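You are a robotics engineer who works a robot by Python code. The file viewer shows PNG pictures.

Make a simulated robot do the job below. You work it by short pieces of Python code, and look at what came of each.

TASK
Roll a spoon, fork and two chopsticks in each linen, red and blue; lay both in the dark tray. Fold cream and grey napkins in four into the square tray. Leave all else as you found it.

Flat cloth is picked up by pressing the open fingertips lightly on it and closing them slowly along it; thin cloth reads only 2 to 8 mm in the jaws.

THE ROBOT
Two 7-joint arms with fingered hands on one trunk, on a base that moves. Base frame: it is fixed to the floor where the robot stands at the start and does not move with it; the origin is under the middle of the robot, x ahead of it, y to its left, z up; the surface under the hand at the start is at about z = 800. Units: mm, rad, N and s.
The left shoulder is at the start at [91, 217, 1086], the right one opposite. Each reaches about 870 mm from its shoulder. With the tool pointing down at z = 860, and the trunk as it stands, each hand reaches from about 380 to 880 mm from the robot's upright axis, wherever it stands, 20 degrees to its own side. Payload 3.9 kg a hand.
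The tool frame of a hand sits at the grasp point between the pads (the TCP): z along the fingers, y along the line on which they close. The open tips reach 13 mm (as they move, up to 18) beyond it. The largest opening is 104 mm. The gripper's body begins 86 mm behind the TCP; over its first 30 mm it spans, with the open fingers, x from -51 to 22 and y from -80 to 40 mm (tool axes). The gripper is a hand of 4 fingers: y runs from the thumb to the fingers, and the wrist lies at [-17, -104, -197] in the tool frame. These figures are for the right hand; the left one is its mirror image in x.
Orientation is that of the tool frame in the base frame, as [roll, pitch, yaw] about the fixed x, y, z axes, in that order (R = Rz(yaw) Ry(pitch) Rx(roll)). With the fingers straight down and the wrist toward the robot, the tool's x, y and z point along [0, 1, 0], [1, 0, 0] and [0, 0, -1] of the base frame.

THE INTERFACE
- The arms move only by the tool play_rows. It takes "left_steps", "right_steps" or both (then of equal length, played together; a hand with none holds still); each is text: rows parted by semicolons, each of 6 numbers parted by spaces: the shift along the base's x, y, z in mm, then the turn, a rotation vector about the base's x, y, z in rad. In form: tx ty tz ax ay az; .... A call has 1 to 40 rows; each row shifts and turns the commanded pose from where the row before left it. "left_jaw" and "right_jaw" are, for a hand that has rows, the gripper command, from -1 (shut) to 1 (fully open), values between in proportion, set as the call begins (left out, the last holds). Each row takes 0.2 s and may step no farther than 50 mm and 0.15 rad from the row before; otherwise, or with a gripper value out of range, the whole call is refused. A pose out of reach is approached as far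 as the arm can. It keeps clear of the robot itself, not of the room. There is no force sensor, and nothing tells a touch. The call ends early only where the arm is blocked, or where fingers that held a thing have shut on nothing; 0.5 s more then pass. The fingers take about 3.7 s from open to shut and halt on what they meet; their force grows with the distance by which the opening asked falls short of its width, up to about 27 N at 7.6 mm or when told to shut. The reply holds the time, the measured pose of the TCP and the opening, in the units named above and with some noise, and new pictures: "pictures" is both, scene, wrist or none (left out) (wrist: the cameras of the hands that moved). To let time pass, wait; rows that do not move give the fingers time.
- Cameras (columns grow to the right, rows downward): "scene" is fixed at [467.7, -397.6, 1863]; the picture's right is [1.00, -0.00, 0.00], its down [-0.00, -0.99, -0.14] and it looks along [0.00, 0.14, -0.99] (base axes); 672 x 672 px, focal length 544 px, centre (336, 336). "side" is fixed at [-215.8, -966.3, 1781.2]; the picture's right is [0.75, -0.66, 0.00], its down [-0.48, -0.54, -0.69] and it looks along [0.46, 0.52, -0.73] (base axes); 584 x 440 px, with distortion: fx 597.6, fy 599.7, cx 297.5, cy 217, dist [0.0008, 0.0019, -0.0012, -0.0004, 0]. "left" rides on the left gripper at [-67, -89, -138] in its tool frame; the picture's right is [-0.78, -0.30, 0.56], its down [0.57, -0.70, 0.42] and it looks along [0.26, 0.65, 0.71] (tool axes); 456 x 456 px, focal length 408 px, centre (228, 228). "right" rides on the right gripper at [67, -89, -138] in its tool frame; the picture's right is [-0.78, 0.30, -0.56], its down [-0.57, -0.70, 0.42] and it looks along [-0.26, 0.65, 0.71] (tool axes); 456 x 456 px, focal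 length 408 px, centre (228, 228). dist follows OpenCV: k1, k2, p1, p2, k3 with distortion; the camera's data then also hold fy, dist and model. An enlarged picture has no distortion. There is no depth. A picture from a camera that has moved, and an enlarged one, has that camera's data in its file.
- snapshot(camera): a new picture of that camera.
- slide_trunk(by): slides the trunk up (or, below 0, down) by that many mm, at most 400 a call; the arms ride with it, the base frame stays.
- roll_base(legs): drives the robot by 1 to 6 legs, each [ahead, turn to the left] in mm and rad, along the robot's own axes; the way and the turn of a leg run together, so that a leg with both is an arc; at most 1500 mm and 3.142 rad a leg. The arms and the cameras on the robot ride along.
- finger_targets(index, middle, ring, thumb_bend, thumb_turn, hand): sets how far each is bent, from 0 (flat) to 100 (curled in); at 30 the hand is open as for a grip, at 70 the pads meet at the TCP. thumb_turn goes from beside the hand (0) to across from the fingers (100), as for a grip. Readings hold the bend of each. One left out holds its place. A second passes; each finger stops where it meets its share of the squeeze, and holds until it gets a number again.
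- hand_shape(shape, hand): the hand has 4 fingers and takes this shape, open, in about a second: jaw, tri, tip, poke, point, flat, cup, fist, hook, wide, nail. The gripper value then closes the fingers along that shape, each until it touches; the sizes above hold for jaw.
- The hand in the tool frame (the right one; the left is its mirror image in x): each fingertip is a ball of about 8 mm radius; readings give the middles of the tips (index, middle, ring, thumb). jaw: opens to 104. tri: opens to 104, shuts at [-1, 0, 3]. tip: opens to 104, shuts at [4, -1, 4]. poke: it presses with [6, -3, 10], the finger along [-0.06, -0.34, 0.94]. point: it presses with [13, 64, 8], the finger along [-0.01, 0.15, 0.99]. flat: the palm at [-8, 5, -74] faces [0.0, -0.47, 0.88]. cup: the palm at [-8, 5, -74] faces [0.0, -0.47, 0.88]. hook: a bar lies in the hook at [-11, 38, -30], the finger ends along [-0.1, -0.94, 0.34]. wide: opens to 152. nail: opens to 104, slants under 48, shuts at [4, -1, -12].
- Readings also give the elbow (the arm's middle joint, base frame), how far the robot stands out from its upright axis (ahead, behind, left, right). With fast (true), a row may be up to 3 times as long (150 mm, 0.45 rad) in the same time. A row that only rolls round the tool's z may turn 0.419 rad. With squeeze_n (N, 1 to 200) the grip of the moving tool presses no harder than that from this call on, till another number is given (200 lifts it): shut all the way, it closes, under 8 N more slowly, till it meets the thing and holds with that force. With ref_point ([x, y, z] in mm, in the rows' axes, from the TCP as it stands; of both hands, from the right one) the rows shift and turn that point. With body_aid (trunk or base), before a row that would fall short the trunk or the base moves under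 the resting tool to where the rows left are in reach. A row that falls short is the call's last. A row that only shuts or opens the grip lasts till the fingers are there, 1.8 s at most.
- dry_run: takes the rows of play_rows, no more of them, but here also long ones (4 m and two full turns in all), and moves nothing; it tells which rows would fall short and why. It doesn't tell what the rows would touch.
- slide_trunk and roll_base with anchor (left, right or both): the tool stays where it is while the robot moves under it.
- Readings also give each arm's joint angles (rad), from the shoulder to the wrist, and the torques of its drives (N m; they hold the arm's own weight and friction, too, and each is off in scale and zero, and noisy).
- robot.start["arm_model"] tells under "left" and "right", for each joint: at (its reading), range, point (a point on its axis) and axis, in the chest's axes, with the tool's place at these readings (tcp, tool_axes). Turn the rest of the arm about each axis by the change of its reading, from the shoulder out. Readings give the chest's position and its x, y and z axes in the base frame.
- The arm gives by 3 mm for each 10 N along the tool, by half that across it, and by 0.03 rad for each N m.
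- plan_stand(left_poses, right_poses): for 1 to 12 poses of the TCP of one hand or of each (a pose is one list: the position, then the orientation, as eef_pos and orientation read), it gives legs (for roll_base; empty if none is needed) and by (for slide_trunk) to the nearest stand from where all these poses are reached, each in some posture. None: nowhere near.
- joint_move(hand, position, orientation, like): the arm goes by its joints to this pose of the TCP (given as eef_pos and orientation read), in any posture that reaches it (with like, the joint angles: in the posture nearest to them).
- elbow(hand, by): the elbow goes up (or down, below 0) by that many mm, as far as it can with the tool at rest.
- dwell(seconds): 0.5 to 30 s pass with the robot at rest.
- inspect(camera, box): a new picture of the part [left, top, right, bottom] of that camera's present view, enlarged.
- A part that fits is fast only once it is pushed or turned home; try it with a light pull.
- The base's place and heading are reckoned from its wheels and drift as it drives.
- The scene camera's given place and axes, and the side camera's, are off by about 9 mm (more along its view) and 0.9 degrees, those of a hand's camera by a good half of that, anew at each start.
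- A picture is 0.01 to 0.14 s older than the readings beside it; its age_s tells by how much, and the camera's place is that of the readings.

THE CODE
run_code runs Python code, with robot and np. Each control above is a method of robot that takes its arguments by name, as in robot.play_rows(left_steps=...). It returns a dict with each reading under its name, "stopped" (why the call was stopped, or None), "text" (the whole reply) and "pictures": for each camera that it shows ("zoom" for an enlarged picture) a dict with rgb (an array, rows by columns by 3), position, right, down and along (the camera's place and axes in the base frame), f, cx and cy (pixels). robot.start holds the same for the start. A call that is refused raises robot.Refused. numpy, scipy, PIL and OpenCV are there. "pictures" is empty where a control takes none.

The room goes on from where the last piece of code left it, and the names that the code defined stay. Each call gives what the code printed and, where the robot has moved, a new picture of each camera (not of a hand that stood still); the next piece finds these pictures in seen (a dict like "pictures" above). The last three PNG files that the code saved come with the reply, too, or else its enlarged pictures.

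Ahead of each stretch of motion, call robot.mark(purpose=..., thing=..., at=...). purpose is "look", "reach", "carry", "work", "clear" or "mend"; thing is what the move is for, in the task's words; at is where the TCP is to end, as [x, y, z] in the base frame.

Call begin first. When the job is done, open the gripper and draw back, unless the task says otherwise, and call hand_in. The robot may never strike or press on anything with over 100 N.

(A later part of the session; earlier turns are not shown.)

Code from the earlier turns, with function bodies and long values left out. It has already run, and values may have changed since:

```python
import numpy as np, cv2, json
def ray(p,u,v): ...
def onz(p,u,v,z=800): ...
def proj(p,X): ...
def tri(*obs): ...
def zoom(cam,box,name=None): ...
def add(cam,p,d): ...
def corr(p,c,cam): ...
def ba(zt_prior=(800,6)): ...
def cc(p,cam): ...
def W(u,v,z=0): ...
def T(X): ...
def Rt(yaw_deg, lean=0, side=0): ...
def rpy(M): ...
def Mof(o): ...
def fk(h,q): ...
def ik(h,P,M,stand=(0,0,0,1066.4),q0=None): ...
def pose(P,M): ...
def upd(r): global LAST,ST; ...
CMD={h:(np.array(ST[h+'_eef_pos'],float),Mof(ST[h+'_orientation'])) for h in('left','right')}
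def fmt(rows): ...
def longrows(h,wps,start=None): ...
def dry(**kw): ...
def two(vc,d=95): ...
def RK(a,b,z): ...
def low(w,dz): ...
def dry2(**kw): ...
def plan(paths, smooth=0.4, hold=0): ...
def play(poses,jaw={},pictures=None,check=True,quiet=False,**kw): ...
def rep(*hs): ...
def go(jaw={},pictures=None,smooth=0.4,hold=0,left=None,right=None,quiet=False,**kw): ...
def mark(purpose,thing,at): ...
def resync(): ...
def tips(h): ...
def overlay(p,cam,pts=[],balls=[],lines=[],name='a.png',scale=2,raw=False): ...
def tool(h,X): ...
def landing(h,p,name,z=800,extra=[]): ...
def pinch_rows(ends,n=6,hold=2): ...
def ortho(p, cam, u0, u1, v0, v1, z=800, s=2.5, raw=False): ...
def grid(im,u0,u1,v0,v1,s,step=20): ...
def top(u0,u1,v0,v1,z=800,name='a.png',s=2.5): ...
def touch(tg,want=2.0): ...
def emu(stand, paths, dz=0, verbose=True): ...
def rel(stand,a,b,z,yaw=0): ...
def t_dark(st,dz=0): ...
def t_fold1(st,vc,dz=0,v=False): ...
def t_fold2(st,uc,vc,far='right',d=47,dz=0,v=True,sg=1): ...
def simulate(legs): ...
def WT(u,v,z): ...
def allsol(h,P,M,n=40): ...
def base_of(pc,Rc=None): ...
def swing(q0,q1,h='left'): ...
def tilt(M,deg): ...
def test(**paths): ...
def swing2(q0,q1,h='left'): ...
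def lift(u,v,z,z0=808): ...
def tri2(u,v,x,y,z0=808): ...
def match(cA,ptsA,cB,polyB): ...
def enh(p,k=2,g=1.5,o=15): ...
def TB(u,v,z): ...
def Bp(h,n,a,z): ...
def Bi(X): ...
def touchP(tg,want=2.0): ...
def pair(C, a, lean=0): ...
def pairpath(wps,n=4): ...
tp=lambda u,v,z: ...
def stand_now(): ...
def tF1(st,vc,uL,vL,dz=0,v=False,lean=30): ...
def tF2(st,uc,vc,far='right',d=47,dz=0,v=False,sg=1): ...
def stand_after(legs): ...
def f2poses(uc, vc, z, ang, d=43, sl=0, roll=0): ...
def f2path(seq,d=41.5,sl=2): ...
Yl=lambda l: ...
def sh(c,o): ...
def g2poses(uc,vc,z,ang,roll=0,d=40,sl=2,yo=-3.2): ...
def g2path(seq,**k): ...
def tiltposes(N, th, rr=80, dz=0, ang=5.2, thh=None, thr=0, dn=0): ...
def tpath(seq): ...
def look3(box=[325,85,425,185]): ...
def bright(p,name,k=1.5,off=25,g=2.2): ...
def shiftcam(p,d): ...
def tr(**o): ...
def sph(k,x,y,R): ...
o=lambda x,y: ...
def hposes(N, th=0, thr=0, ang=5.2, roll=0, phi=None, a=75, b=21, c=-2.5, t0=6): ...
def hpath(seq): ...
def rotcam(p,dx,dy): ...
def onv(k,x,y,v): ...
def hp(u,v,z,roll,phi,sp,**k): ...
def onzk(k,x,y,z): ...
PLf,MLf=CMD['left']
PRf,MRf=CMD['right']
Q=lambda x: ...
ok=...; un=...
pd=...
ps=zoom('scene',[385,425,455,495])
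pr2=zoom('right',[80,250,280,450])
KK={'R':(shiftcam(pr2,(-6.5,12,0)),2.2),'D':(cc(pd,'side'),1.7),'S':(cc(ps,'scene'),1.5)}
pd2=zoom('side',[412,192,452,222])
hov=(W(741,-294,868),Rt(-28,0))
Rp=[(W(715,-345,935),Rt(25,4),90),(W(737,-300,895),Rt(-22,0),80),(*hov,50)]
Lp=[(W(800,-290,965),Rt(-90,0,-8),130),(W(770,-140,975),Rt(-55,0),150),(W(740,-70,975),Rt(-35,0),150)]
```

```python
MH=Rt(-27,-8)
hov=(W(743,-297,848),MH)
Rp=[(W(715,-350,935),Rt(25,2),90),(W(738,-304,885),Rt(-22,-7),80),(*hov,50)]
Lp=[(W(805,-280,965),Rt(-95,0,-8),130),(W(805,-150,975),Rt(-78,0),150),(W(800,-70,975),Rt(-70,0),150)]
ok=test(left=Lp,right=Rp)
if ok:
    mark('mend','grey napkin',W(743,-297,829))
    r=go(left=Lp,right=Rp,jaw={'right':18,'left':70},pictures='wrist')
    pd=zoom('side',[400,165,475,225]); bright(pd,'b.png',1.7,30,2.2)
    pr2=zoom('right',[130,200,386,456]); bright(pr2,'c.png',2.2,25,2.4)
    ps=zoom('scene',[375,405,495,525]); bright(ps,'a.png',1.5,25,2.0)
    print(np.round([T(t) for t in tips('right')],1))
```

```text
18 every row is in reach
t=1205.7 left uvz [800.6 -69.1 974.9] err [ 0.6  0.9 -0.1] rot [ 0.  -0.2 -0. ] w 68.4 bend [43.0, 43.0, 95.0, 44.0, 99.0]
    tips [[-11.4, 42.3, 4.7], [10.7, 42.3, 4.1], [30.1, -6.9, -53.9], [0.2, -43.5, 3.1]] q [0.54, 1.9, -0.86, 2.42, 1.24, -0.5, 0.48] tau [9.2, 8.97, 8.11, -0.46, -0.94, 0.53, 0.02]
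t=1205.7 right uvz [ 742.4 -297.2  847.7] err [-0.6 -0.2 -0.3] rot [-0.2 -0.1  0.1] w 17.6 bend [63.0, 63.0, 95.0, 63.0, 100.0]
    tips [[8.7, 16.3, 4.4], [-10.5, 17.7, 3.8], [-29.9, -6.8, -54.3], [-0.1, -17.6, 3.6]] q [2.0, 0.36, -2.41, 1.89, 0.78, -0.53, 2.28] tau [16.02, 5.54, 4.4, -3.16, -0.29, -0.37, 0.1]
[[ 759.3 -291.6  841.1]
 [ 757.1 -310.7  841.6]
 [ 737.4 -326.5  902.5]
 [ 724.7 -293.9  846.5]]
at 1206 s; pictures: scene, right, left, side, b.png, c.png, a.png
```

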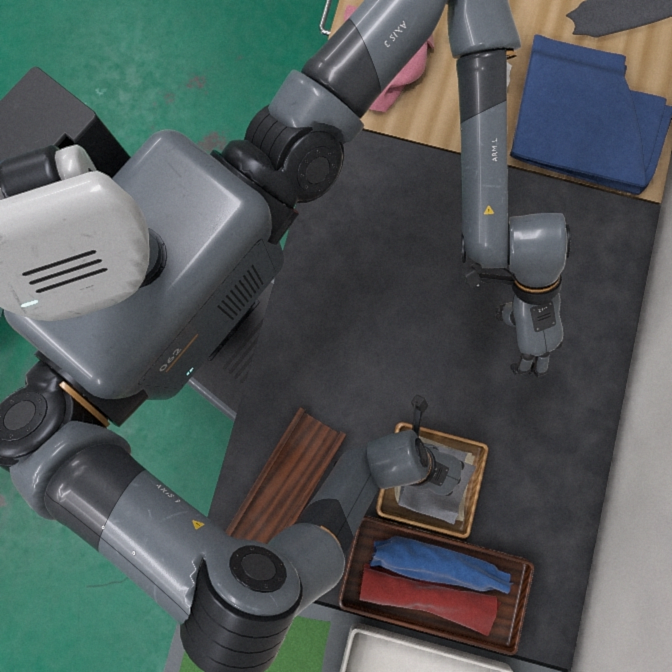

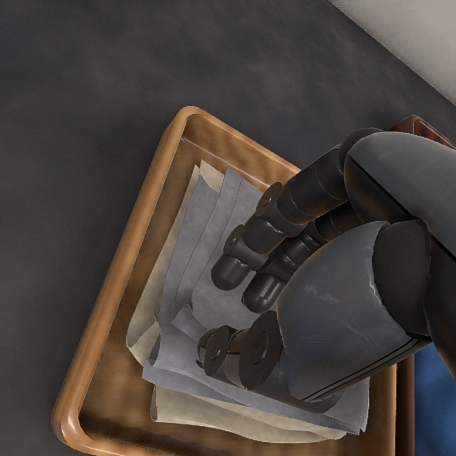

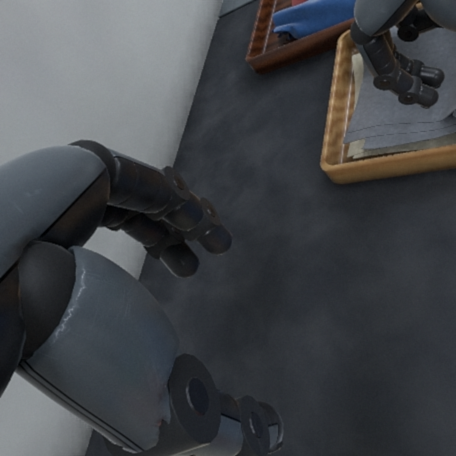

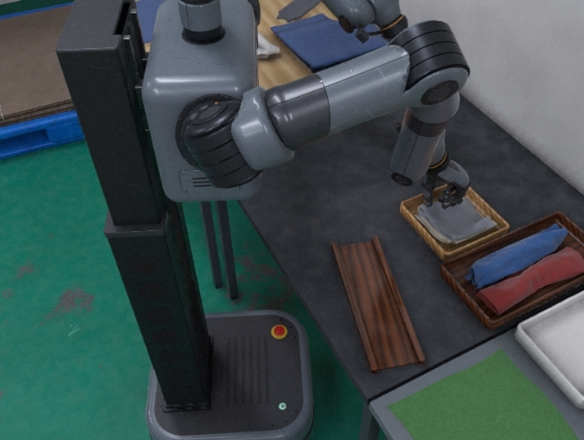

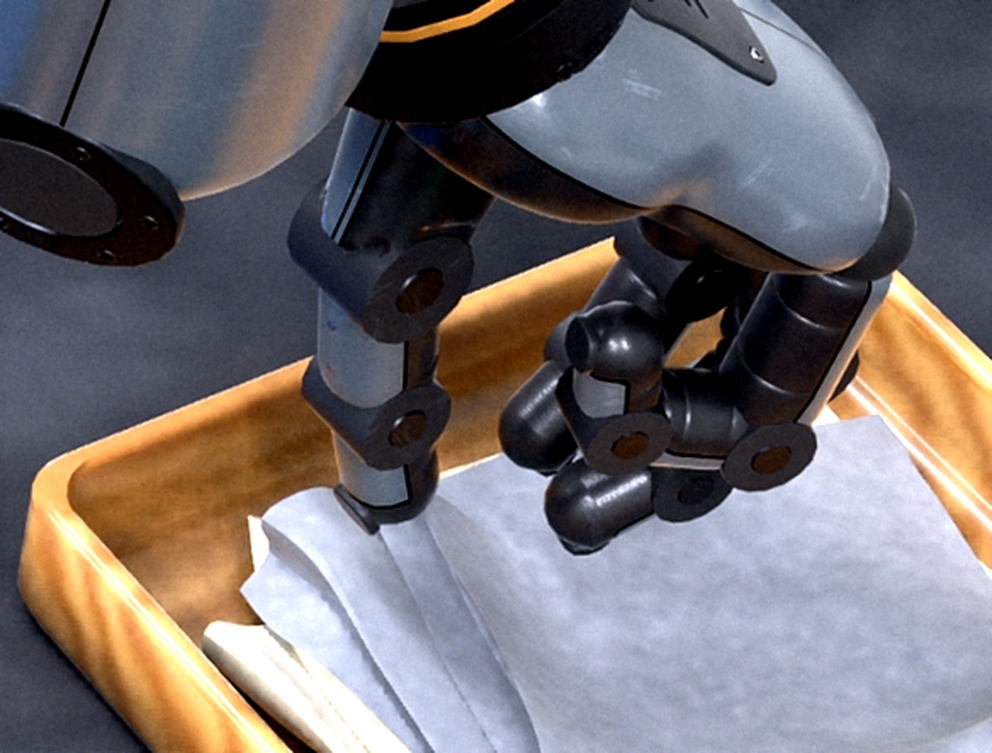

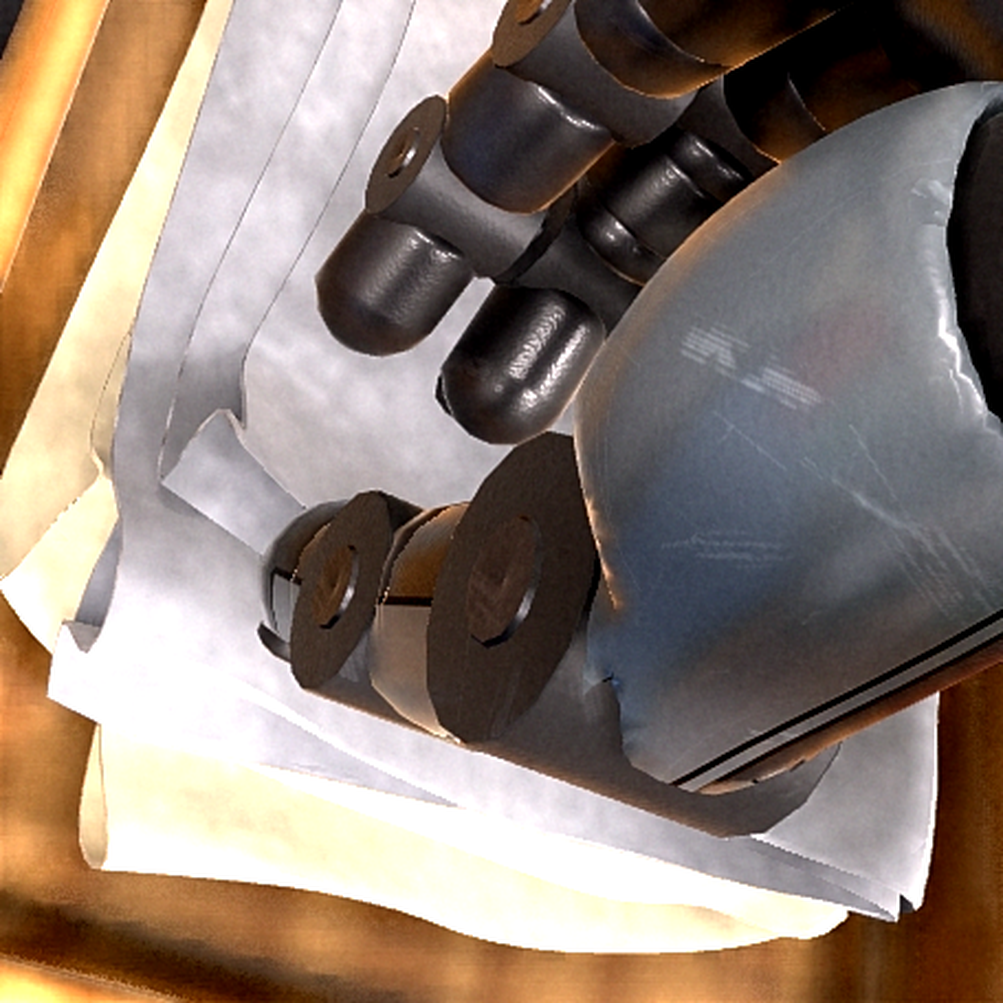

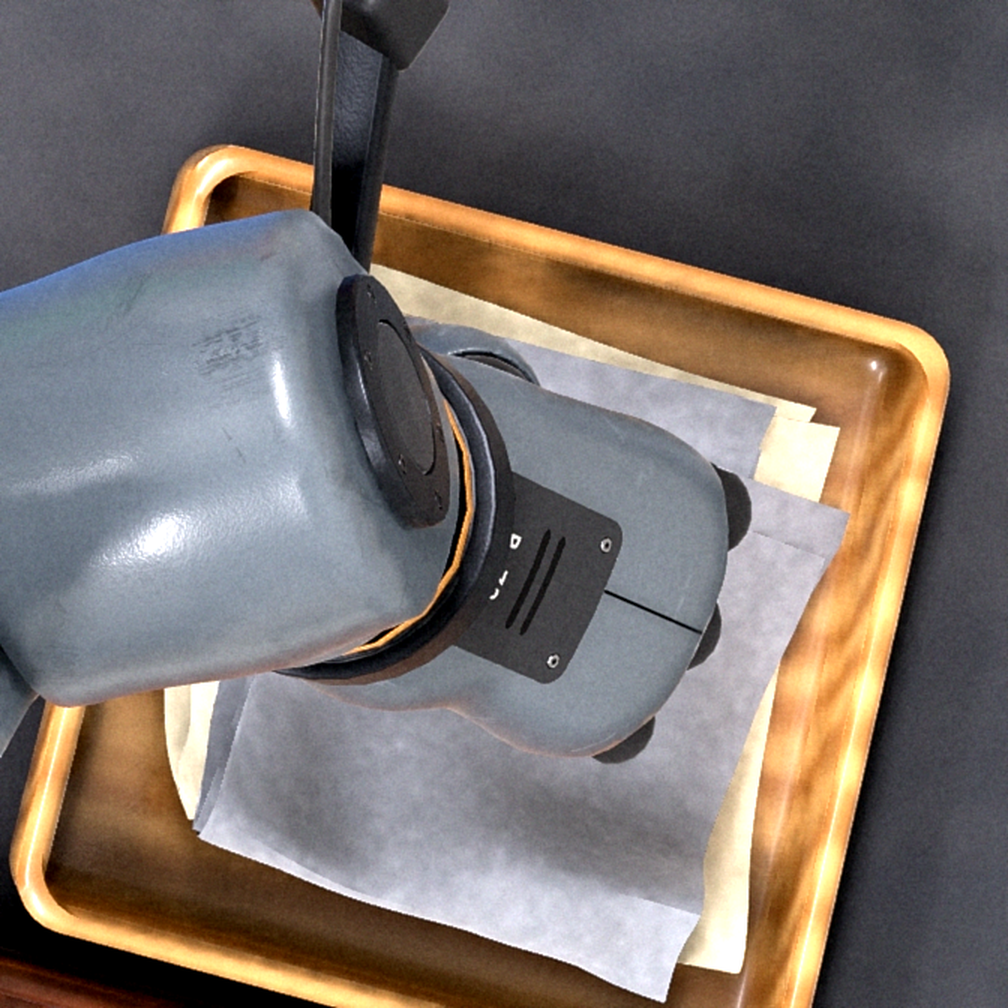

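```python
from scipy.optimize import least_squares
CD=cc(pd,'side'); tp=np.array(tips('right'))
feat=[((162,483),W(730.1,-266.2,823)),((50,693),W(705.9,-265.1,811)),((900,912),W(712,-384,822))][:2]
def res(d):
    d=np.array(d); out=[]
    for i,px in((0,(535,432)),(1,(586,508)),(3,(397,482))):
        out+=list((proj(CD,tp[i]+d)*1.7-px)*0.2)
    q=dict(pr2); q['position']=np.array(pr2['position'])+d
    for px,X in feat: out+=list((proj(q,X)*2.2-px)*0.12)
    return out
s=least_squares(res,[0,0,0]); print('true-told',np.round(T(s.x),1),np.round(s.fun,1))
print(np.round([T(t+s.x) for t in tp],1))
q=dict(pr2); q['position']=np.array(pr2['position'])+s.x; KK['R']=(q,2.2); KK['D']=(CD,1.7)
for z in(822,826,830): print(z,'apex',onzk('R',243,428,z),'valley',onzk('R',222,410,z),'lip',onzk('R',303,505,z),'foot',onzk('R',245,358,z))
```

```text
true-told [-3.2 14.7 -3.3] [ 0.4  0.4  1.3 -0.6 -2.   0.3  0.  -0.5 -0.2  0.7]
[[ 756.1 -276.9  837.8]
 [ 753.9 -296.   838.3]
 [ 734.2 -311.8  899.2]
 [ 721.5 -279.2  843.2]]
822 apex [ 739. -275.  822.] valley [ 741. -271.  822.] lip [ 733. -285.  822.] foot [ 748. -272.  822.]
826 apex [ 738. -273.  826.] valley [ 739. -270.  826.] lip [ 732. -283.  826.] foot [ 746. -271.  826.]
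830 apex [ 737. -271.  830.] valley [ 738. -268.  830.] lip [ 731. -281.  830.] foot [ 745. -269.  830.]
at 1206 s; pictures: none, as the robot has not moved
```

```python
r=go(right=[(W(742,-301,840),MH,30),(W(742,-301,833.5),MH,20)],pictures='wrist')
def look4():
    pd=zoom('side',[405,185,455,225]); bright(pd,'b.png',1.7,30,2.2)
    pr2=zoom('right',[130,200,386,456]); bright(pr2,'c.png',2.2,25,1.9)
    pl2=zoom('left',[320,30,456,166]); bright(pl2,'a.png',2.0,25,2.2)
    return pd,pr2,pl2
pd,pr2,pl2=look4()
```

```text
t=1207.2 right uvz [ 741.6 -301.5  833.9] err [-0.4 -0.5  0.4] rot [-0.2 -0.1  0.2] w 17.6 bend [63.0, 63.0, 95.0, 63.0, 100.0]
    tips [[8.7, 16.3, 4.4], [-10.5, 17.7, 3.8], [-29.9, -6.8, -54.3], [-0.1, -17.6, 3.6]] q [1.84, 0.46, -2.29, 1.87, 0.76, -0.66, 2.12] tau [15.38, 5.22, 5.47, -2.41, -0.71, -0.32, 0.17]
at 1207 s; pictures: scene, right, side, b.png, c.png, a.png
```

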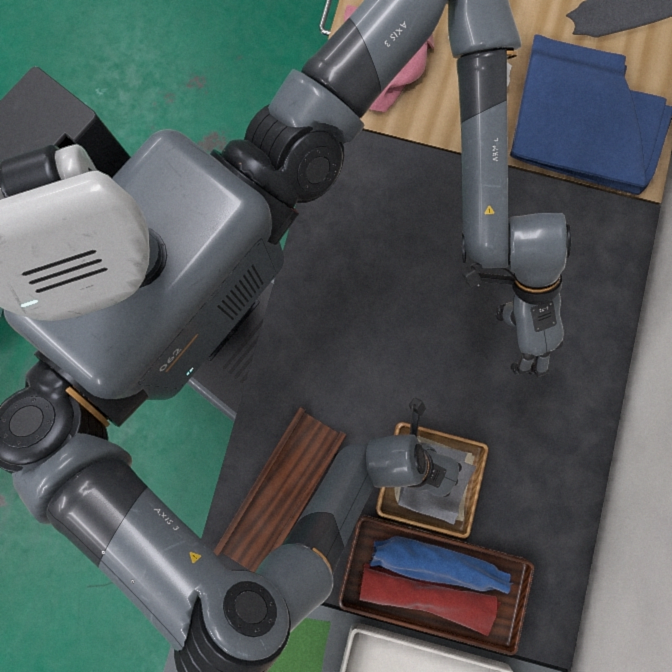

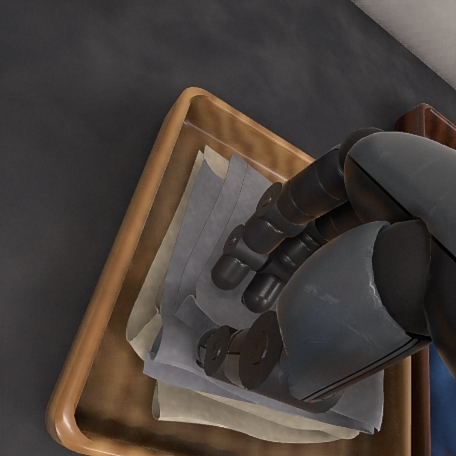

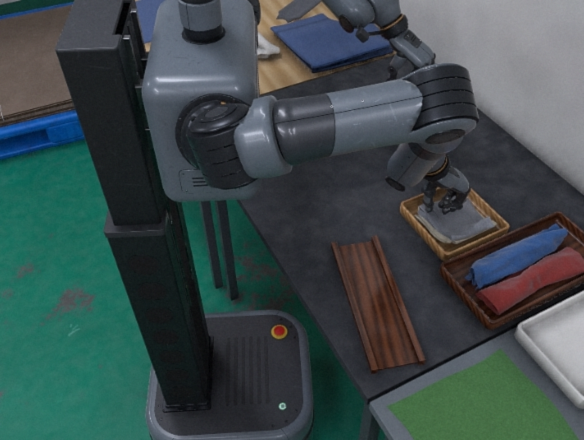

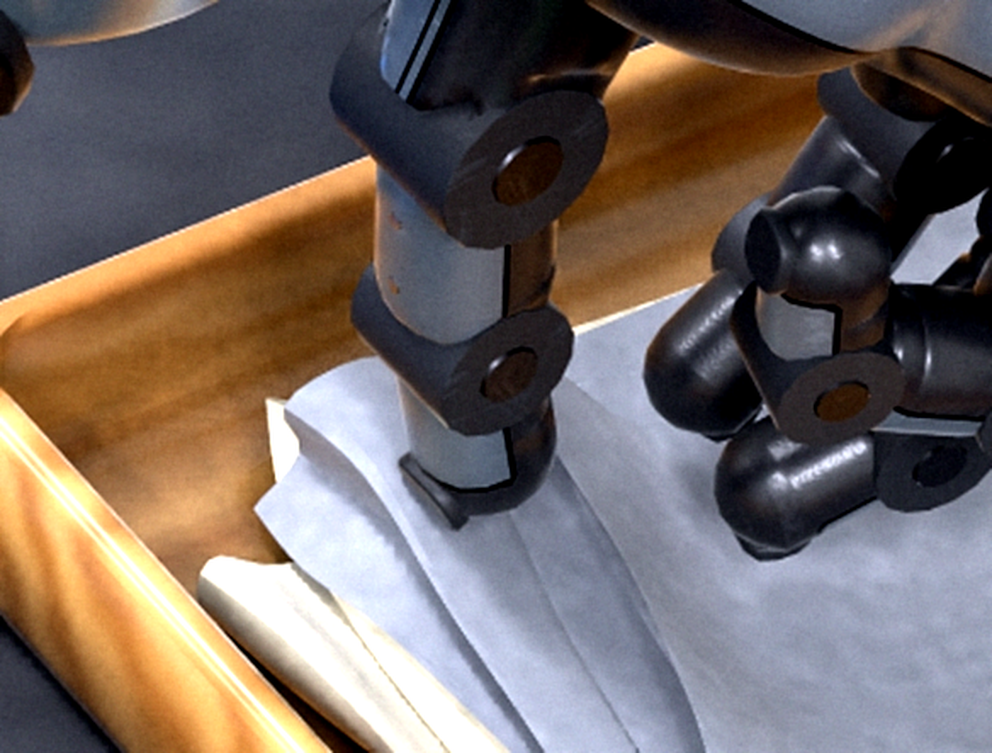

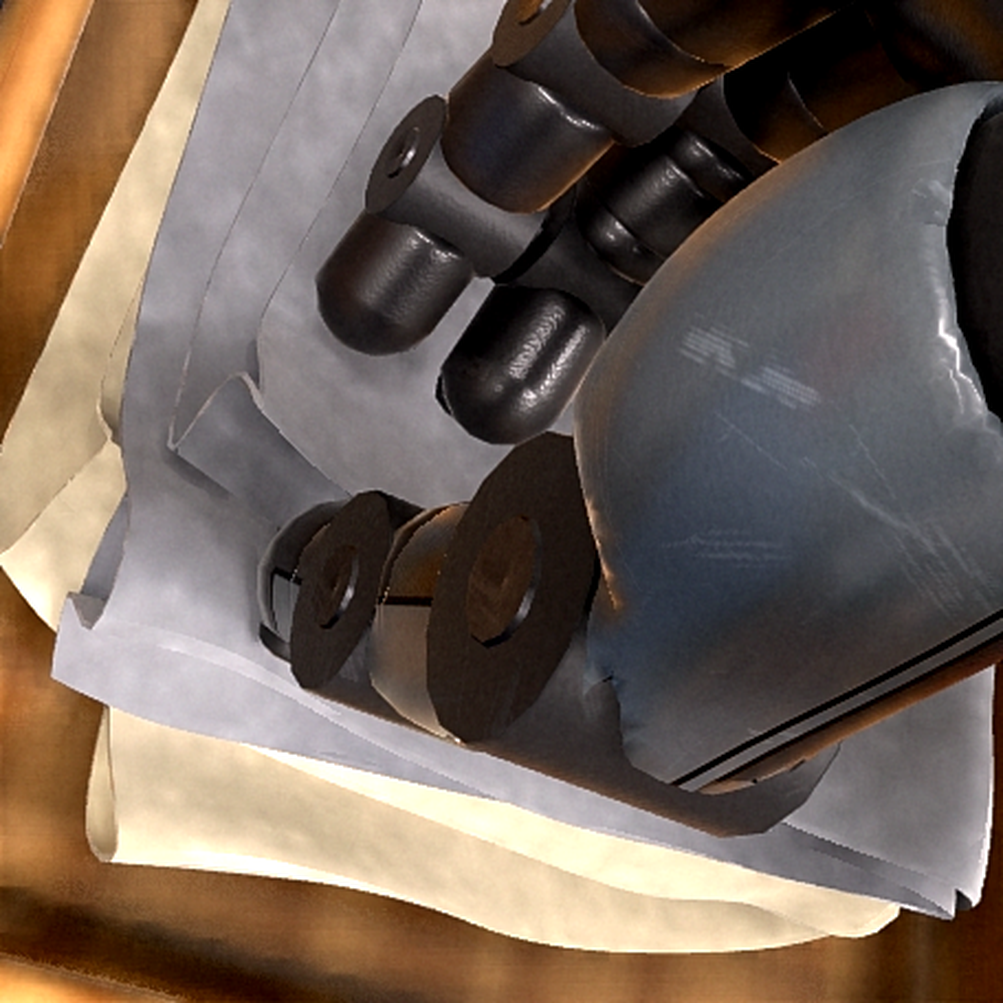

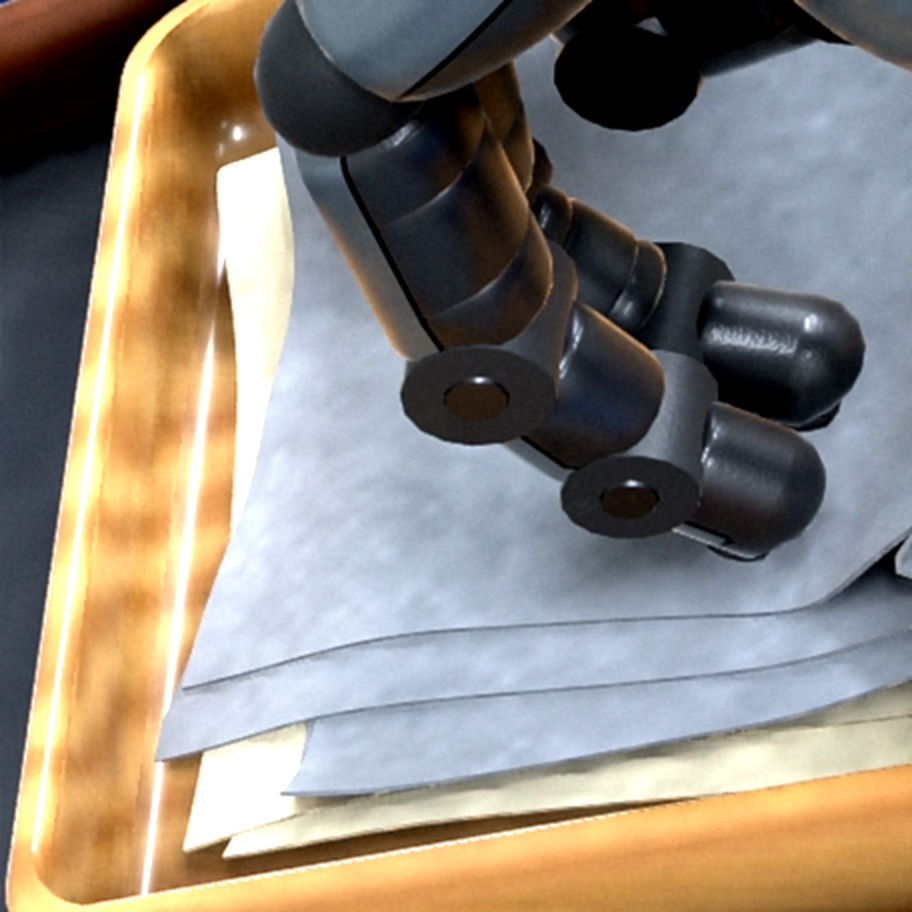

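```python
y=MH[:,1].copy(); y[2]=0; y/=np.linalg.norm(y)
r=play(pinch_rows({'right':-6*y+np.array([0,0,-0.3])},n=3,hold=4),jaw={'right':0},squeeze_n=10,check=False,pictures='wrist')
pd,pr2,pl2=look4()
```

```text
t=1209.0 right uvz [ 735.9 -300.3  832.9] err [-0.2 -0.4 -0.3] rot [-0.2 -0.1  0.2] w 0.0 bend [70.0, 72.0, 98.0, 70.0, 100.0]
    tips [[7.0, 2.6, 3.7], [-11.1, 1.1, 4.3], [-30.3, -6.8, -59.2], [-0.9, -4.9, 3.7]] q [1.79, 0.5, -2.24, 1.89, 0.75, -0.71, 2.07] tau [15.94, 5.03, 6.1, -1.92, -0.67, -0.29, 0.12]
at 1209 s; pictures: scene, right, side, b.png, c.png, a.png
```

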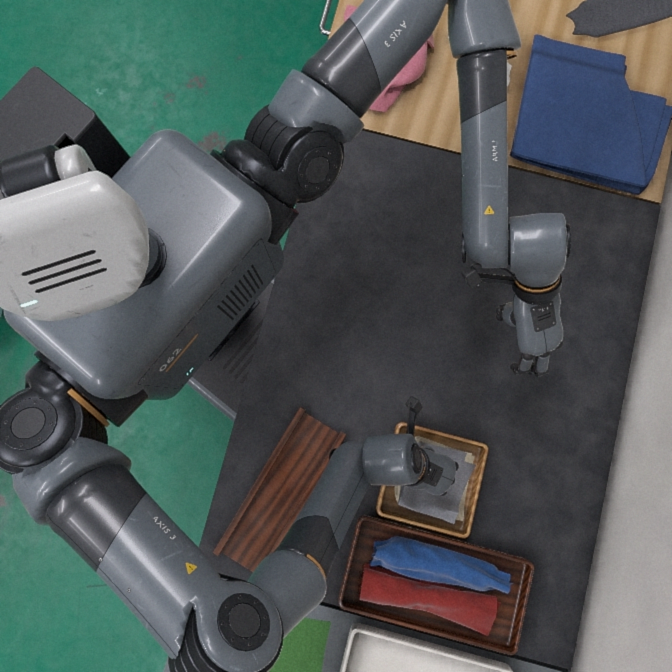

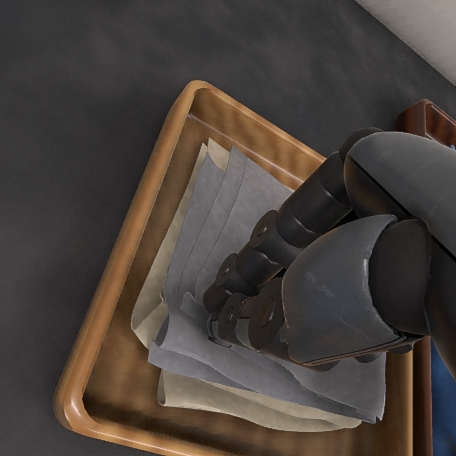

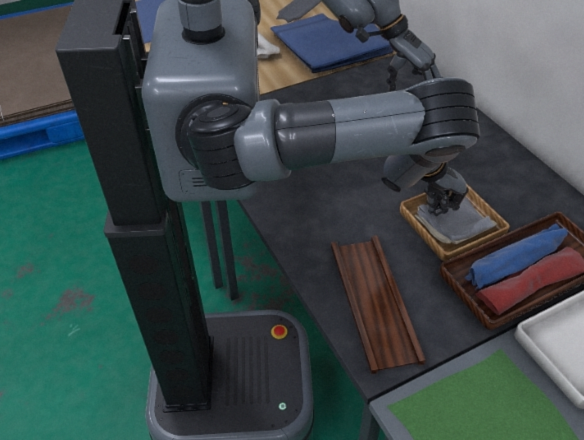

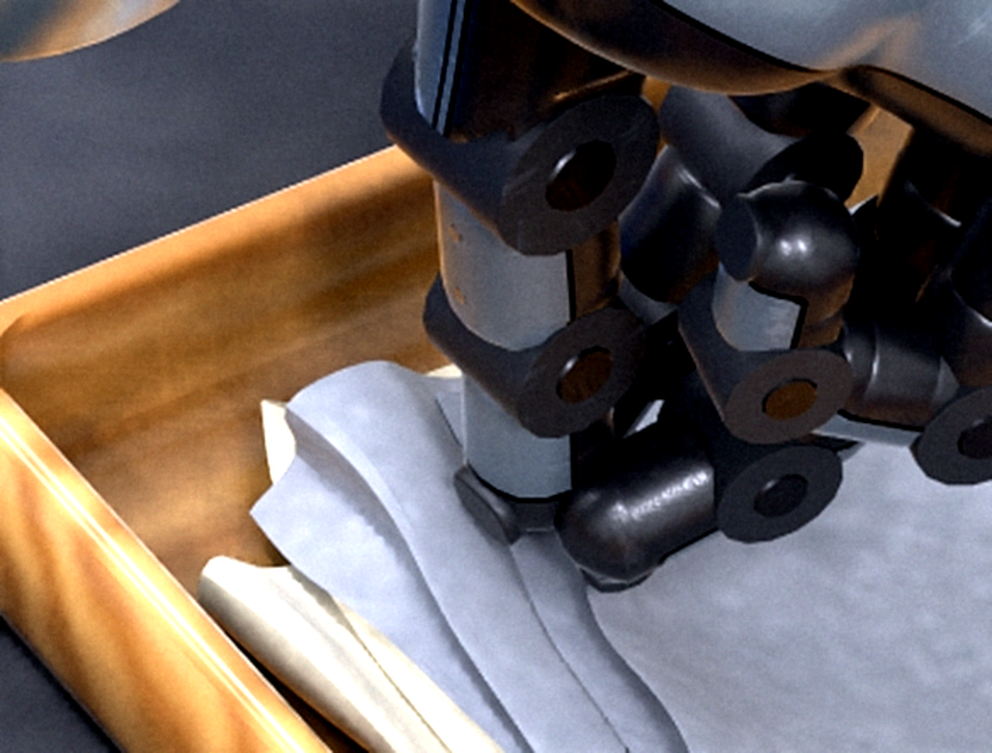

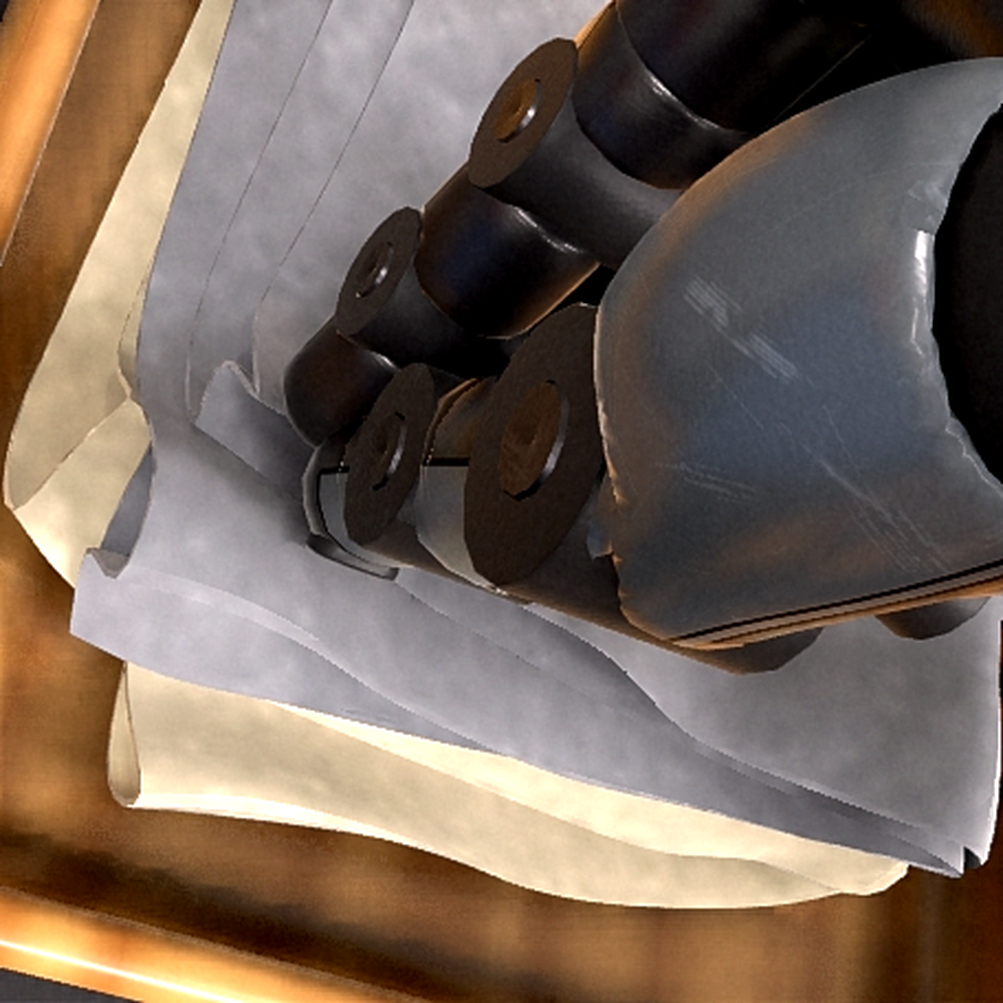

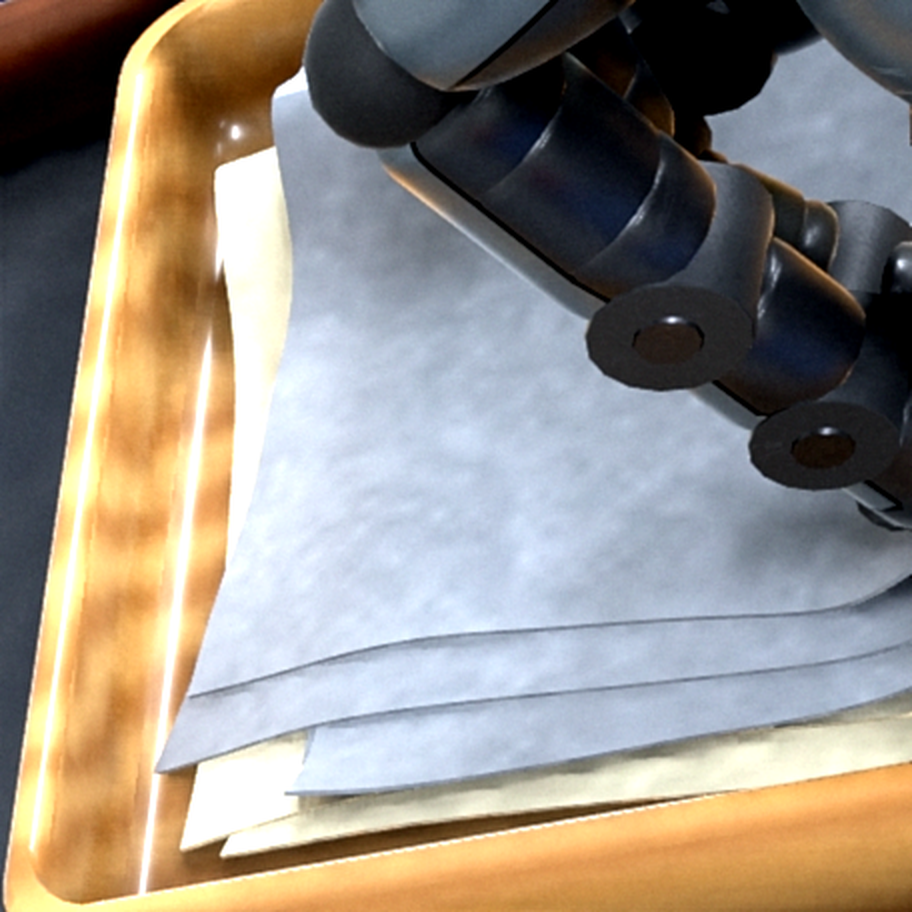

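```python
P0,_=CMD['right']
r=go(right=[(P0+W(-4,1,7),MH,20)],pictures='wrist')
pd,pr2,pl2=look4()
```

```text
t=1210.5 right uvz [ 731.6 -299.   840.2] err [-0.5 -0.2  0. ] rot [-0.2 -0.1  0.2] w 0.0 bend [70.0, 71.0, 98.0, 70.0, 100.0]
    tips [[6.4, 5.2, 4.4], [-10.8, 4.0, 4.2], [-30.1, -6.9, -58.0], [0.4, -6.5, 3.1]] q [1.8, 0.51, -2.23, 1.92, 0.75, -0.72, 2.07] tau [15.97, 5.47, 6.12, -1.81, -0.67, -0.25, 0.09]
at 1210 s; pictures: scene, right, side, b.png, c.png, a.png
```

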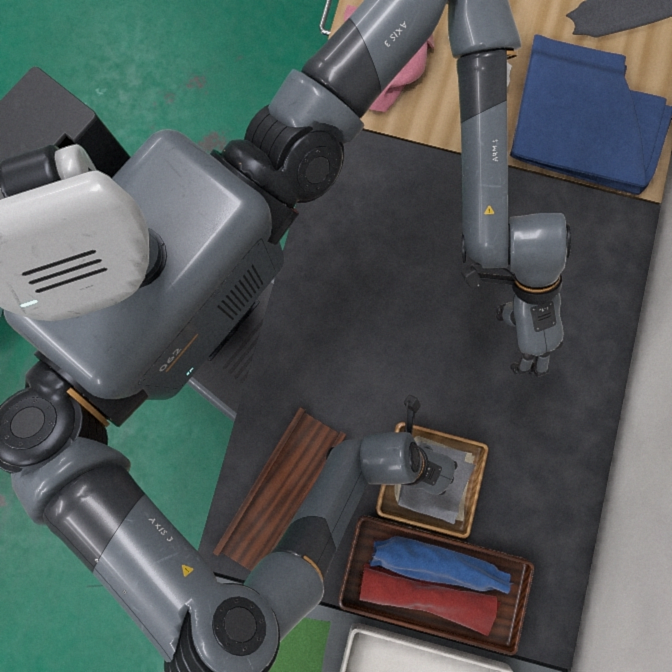

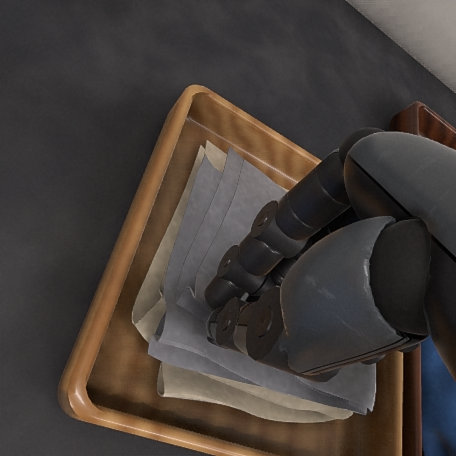

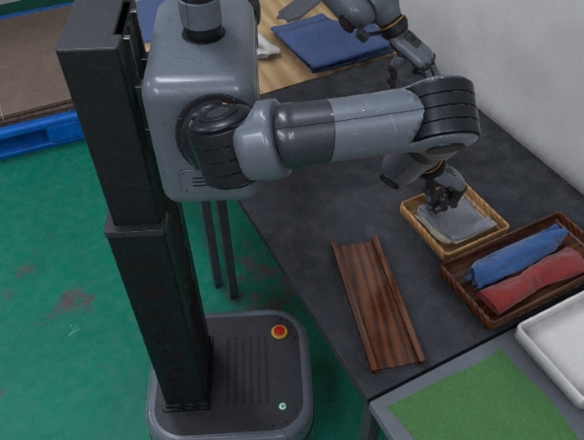

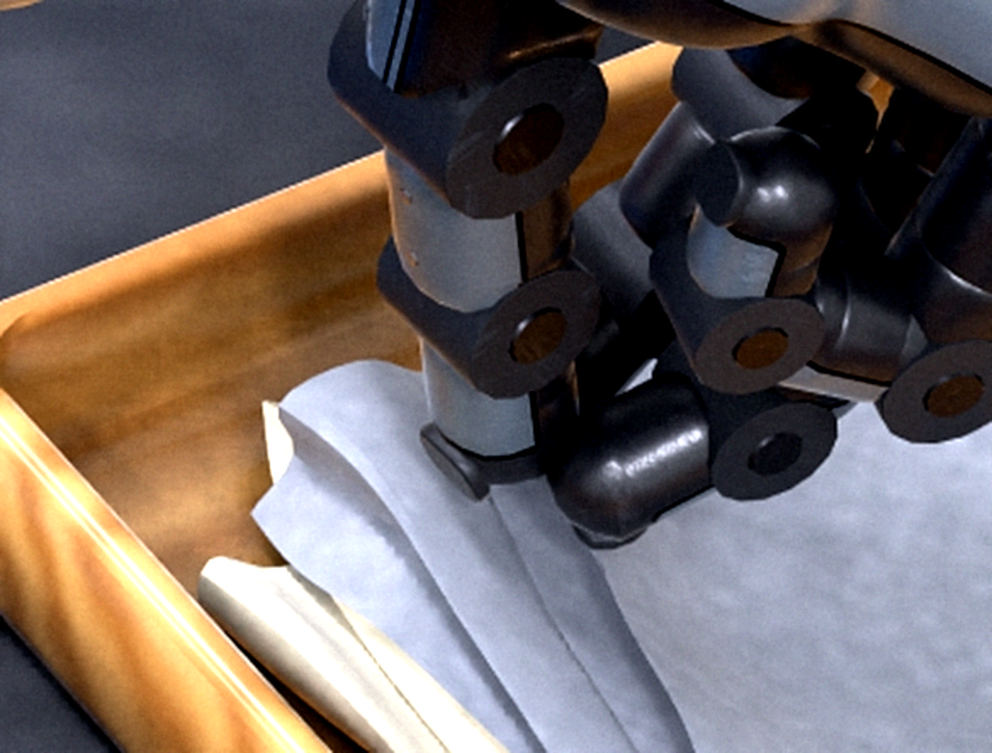

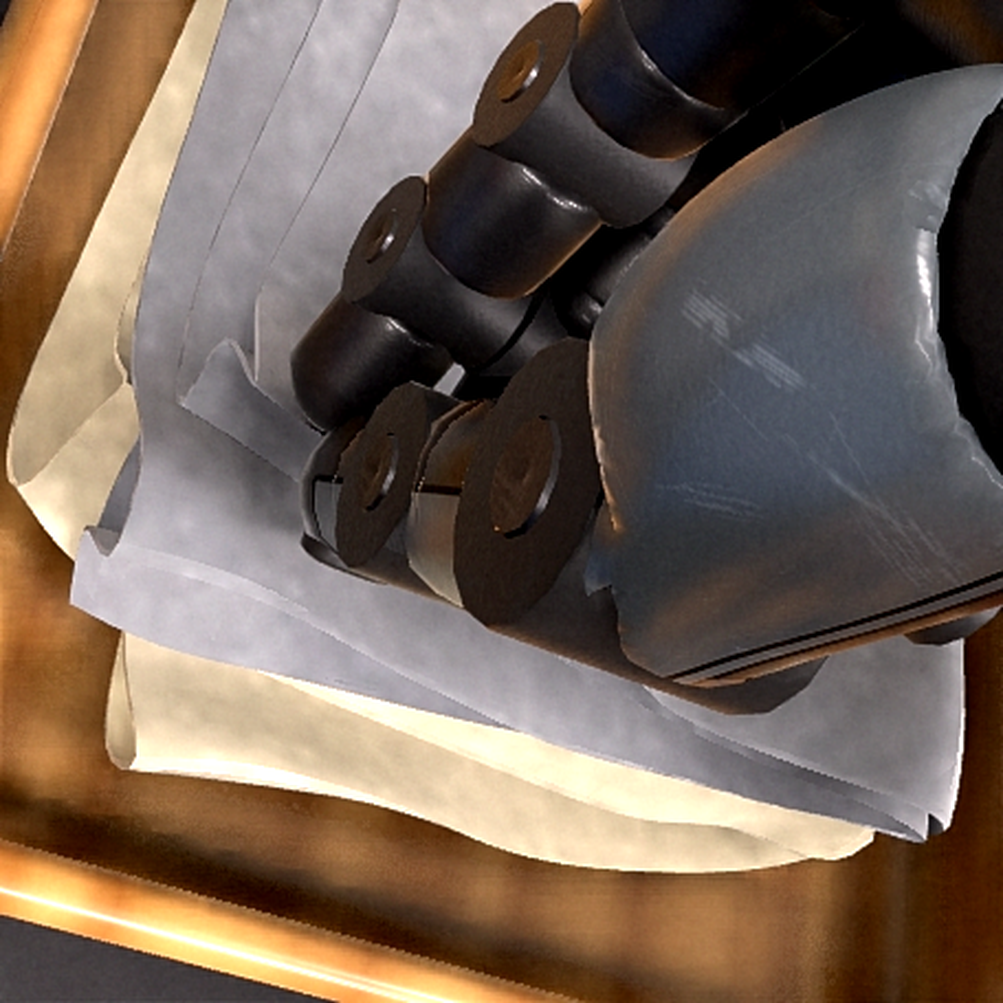

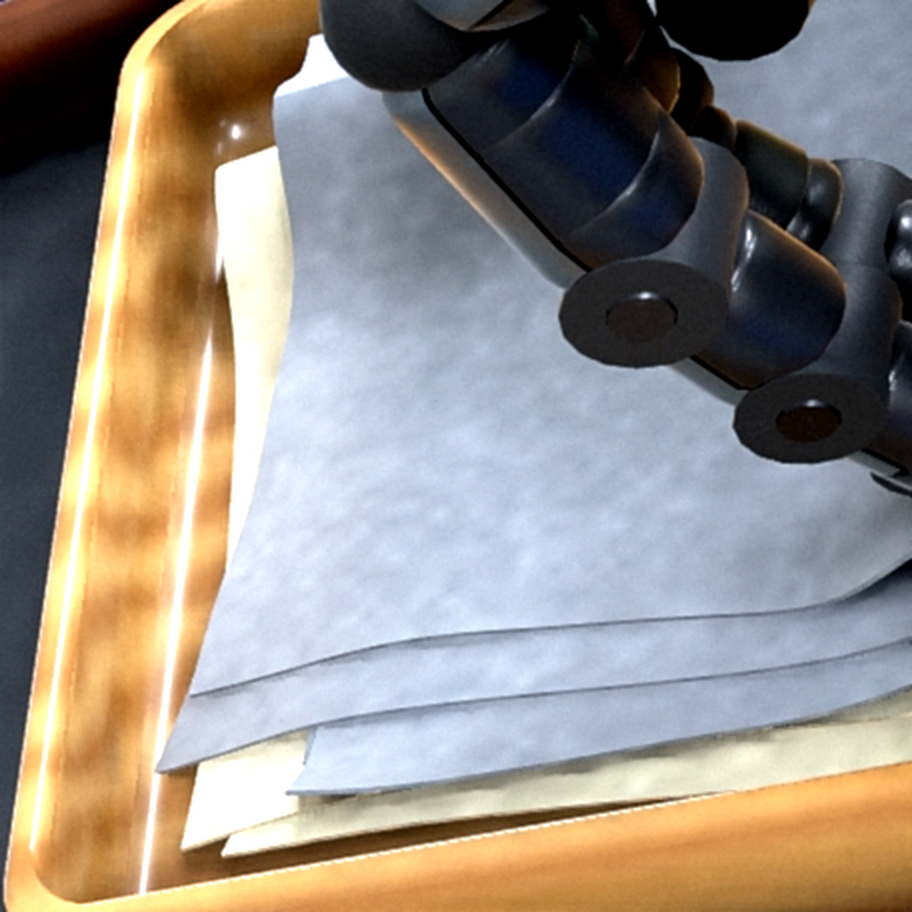

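```python
OFF=np.array(s.x)  # true - told
MP=Rt(-27,8); tipL=np.array([6,-3,10.])
def pk(u,v,z): return W(u,v,z)-OFF-MP@tipL
mark('mend','grey napkin',pk(770,-279,814))
r=go(right=[(CMD['right'][0]+W(4,0,12),Rt(-27,-3),50),(pk(770,-279,845),MP,60)],jaw={'right':10})
r=upd(robot.hand_shape(shape='poke',hand='right')); rep('right'); resync()
print(np.round([T(np.array(t)+OFF) for t in tips('right')],1))
pd,pr2,pl2=look4()
```

```text
t=1212.2 right uvz [ 773.3 -300.3  858.3] err [-0.3 -0.4 -0.3] rot [-0.1  0.1  0.2] w 8.0 bend [66.0, 66.0, 95.0, 67.0, 100.0]
    tips [[8.6, 12.9, 4.2], [-11.5, 13.6, 3.3], [-29.7, -6.6, -54.1], [0.6, -13.3, 2.9]] q [1.73, 0.52, -2.22, 1.89, 0.4, -0.9, 2.27] tau [15.5, 4.32, 6.61, -1.76, -0.85, -0.62, 0.11]
t=1213.8 right uvz [ 772.9 -300.2  858.3] err [-0.7 -0.3 -0.3] rot [-0.1  0.1  0.2] w 0.0 bend [72.0, 90.0, 93.0, 100.0, 84.0]
    tips [[6.1, -2.7, 2.0], [-10.7, -3.4, -40.6], [-30.3, -7.2, -50.6], [17.5, 1.5, -33.6]] q [1.73, 0.52, -2.22, 1.89, 0.4, -0.9, 2.27] tau [16.1, 5.17, 6.65, -1.48, -0.69, -0.54, 0.11]
[[ 768.5 -279.1  852.6]
 [ 758.9 -294.2  894.8]
 [ 750.1 -312.5  904.2]
 [ 769.9 -267.6  888.5]]
at 1214 s; pictures: scene, right, side, b.png, c.png, a.png
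```

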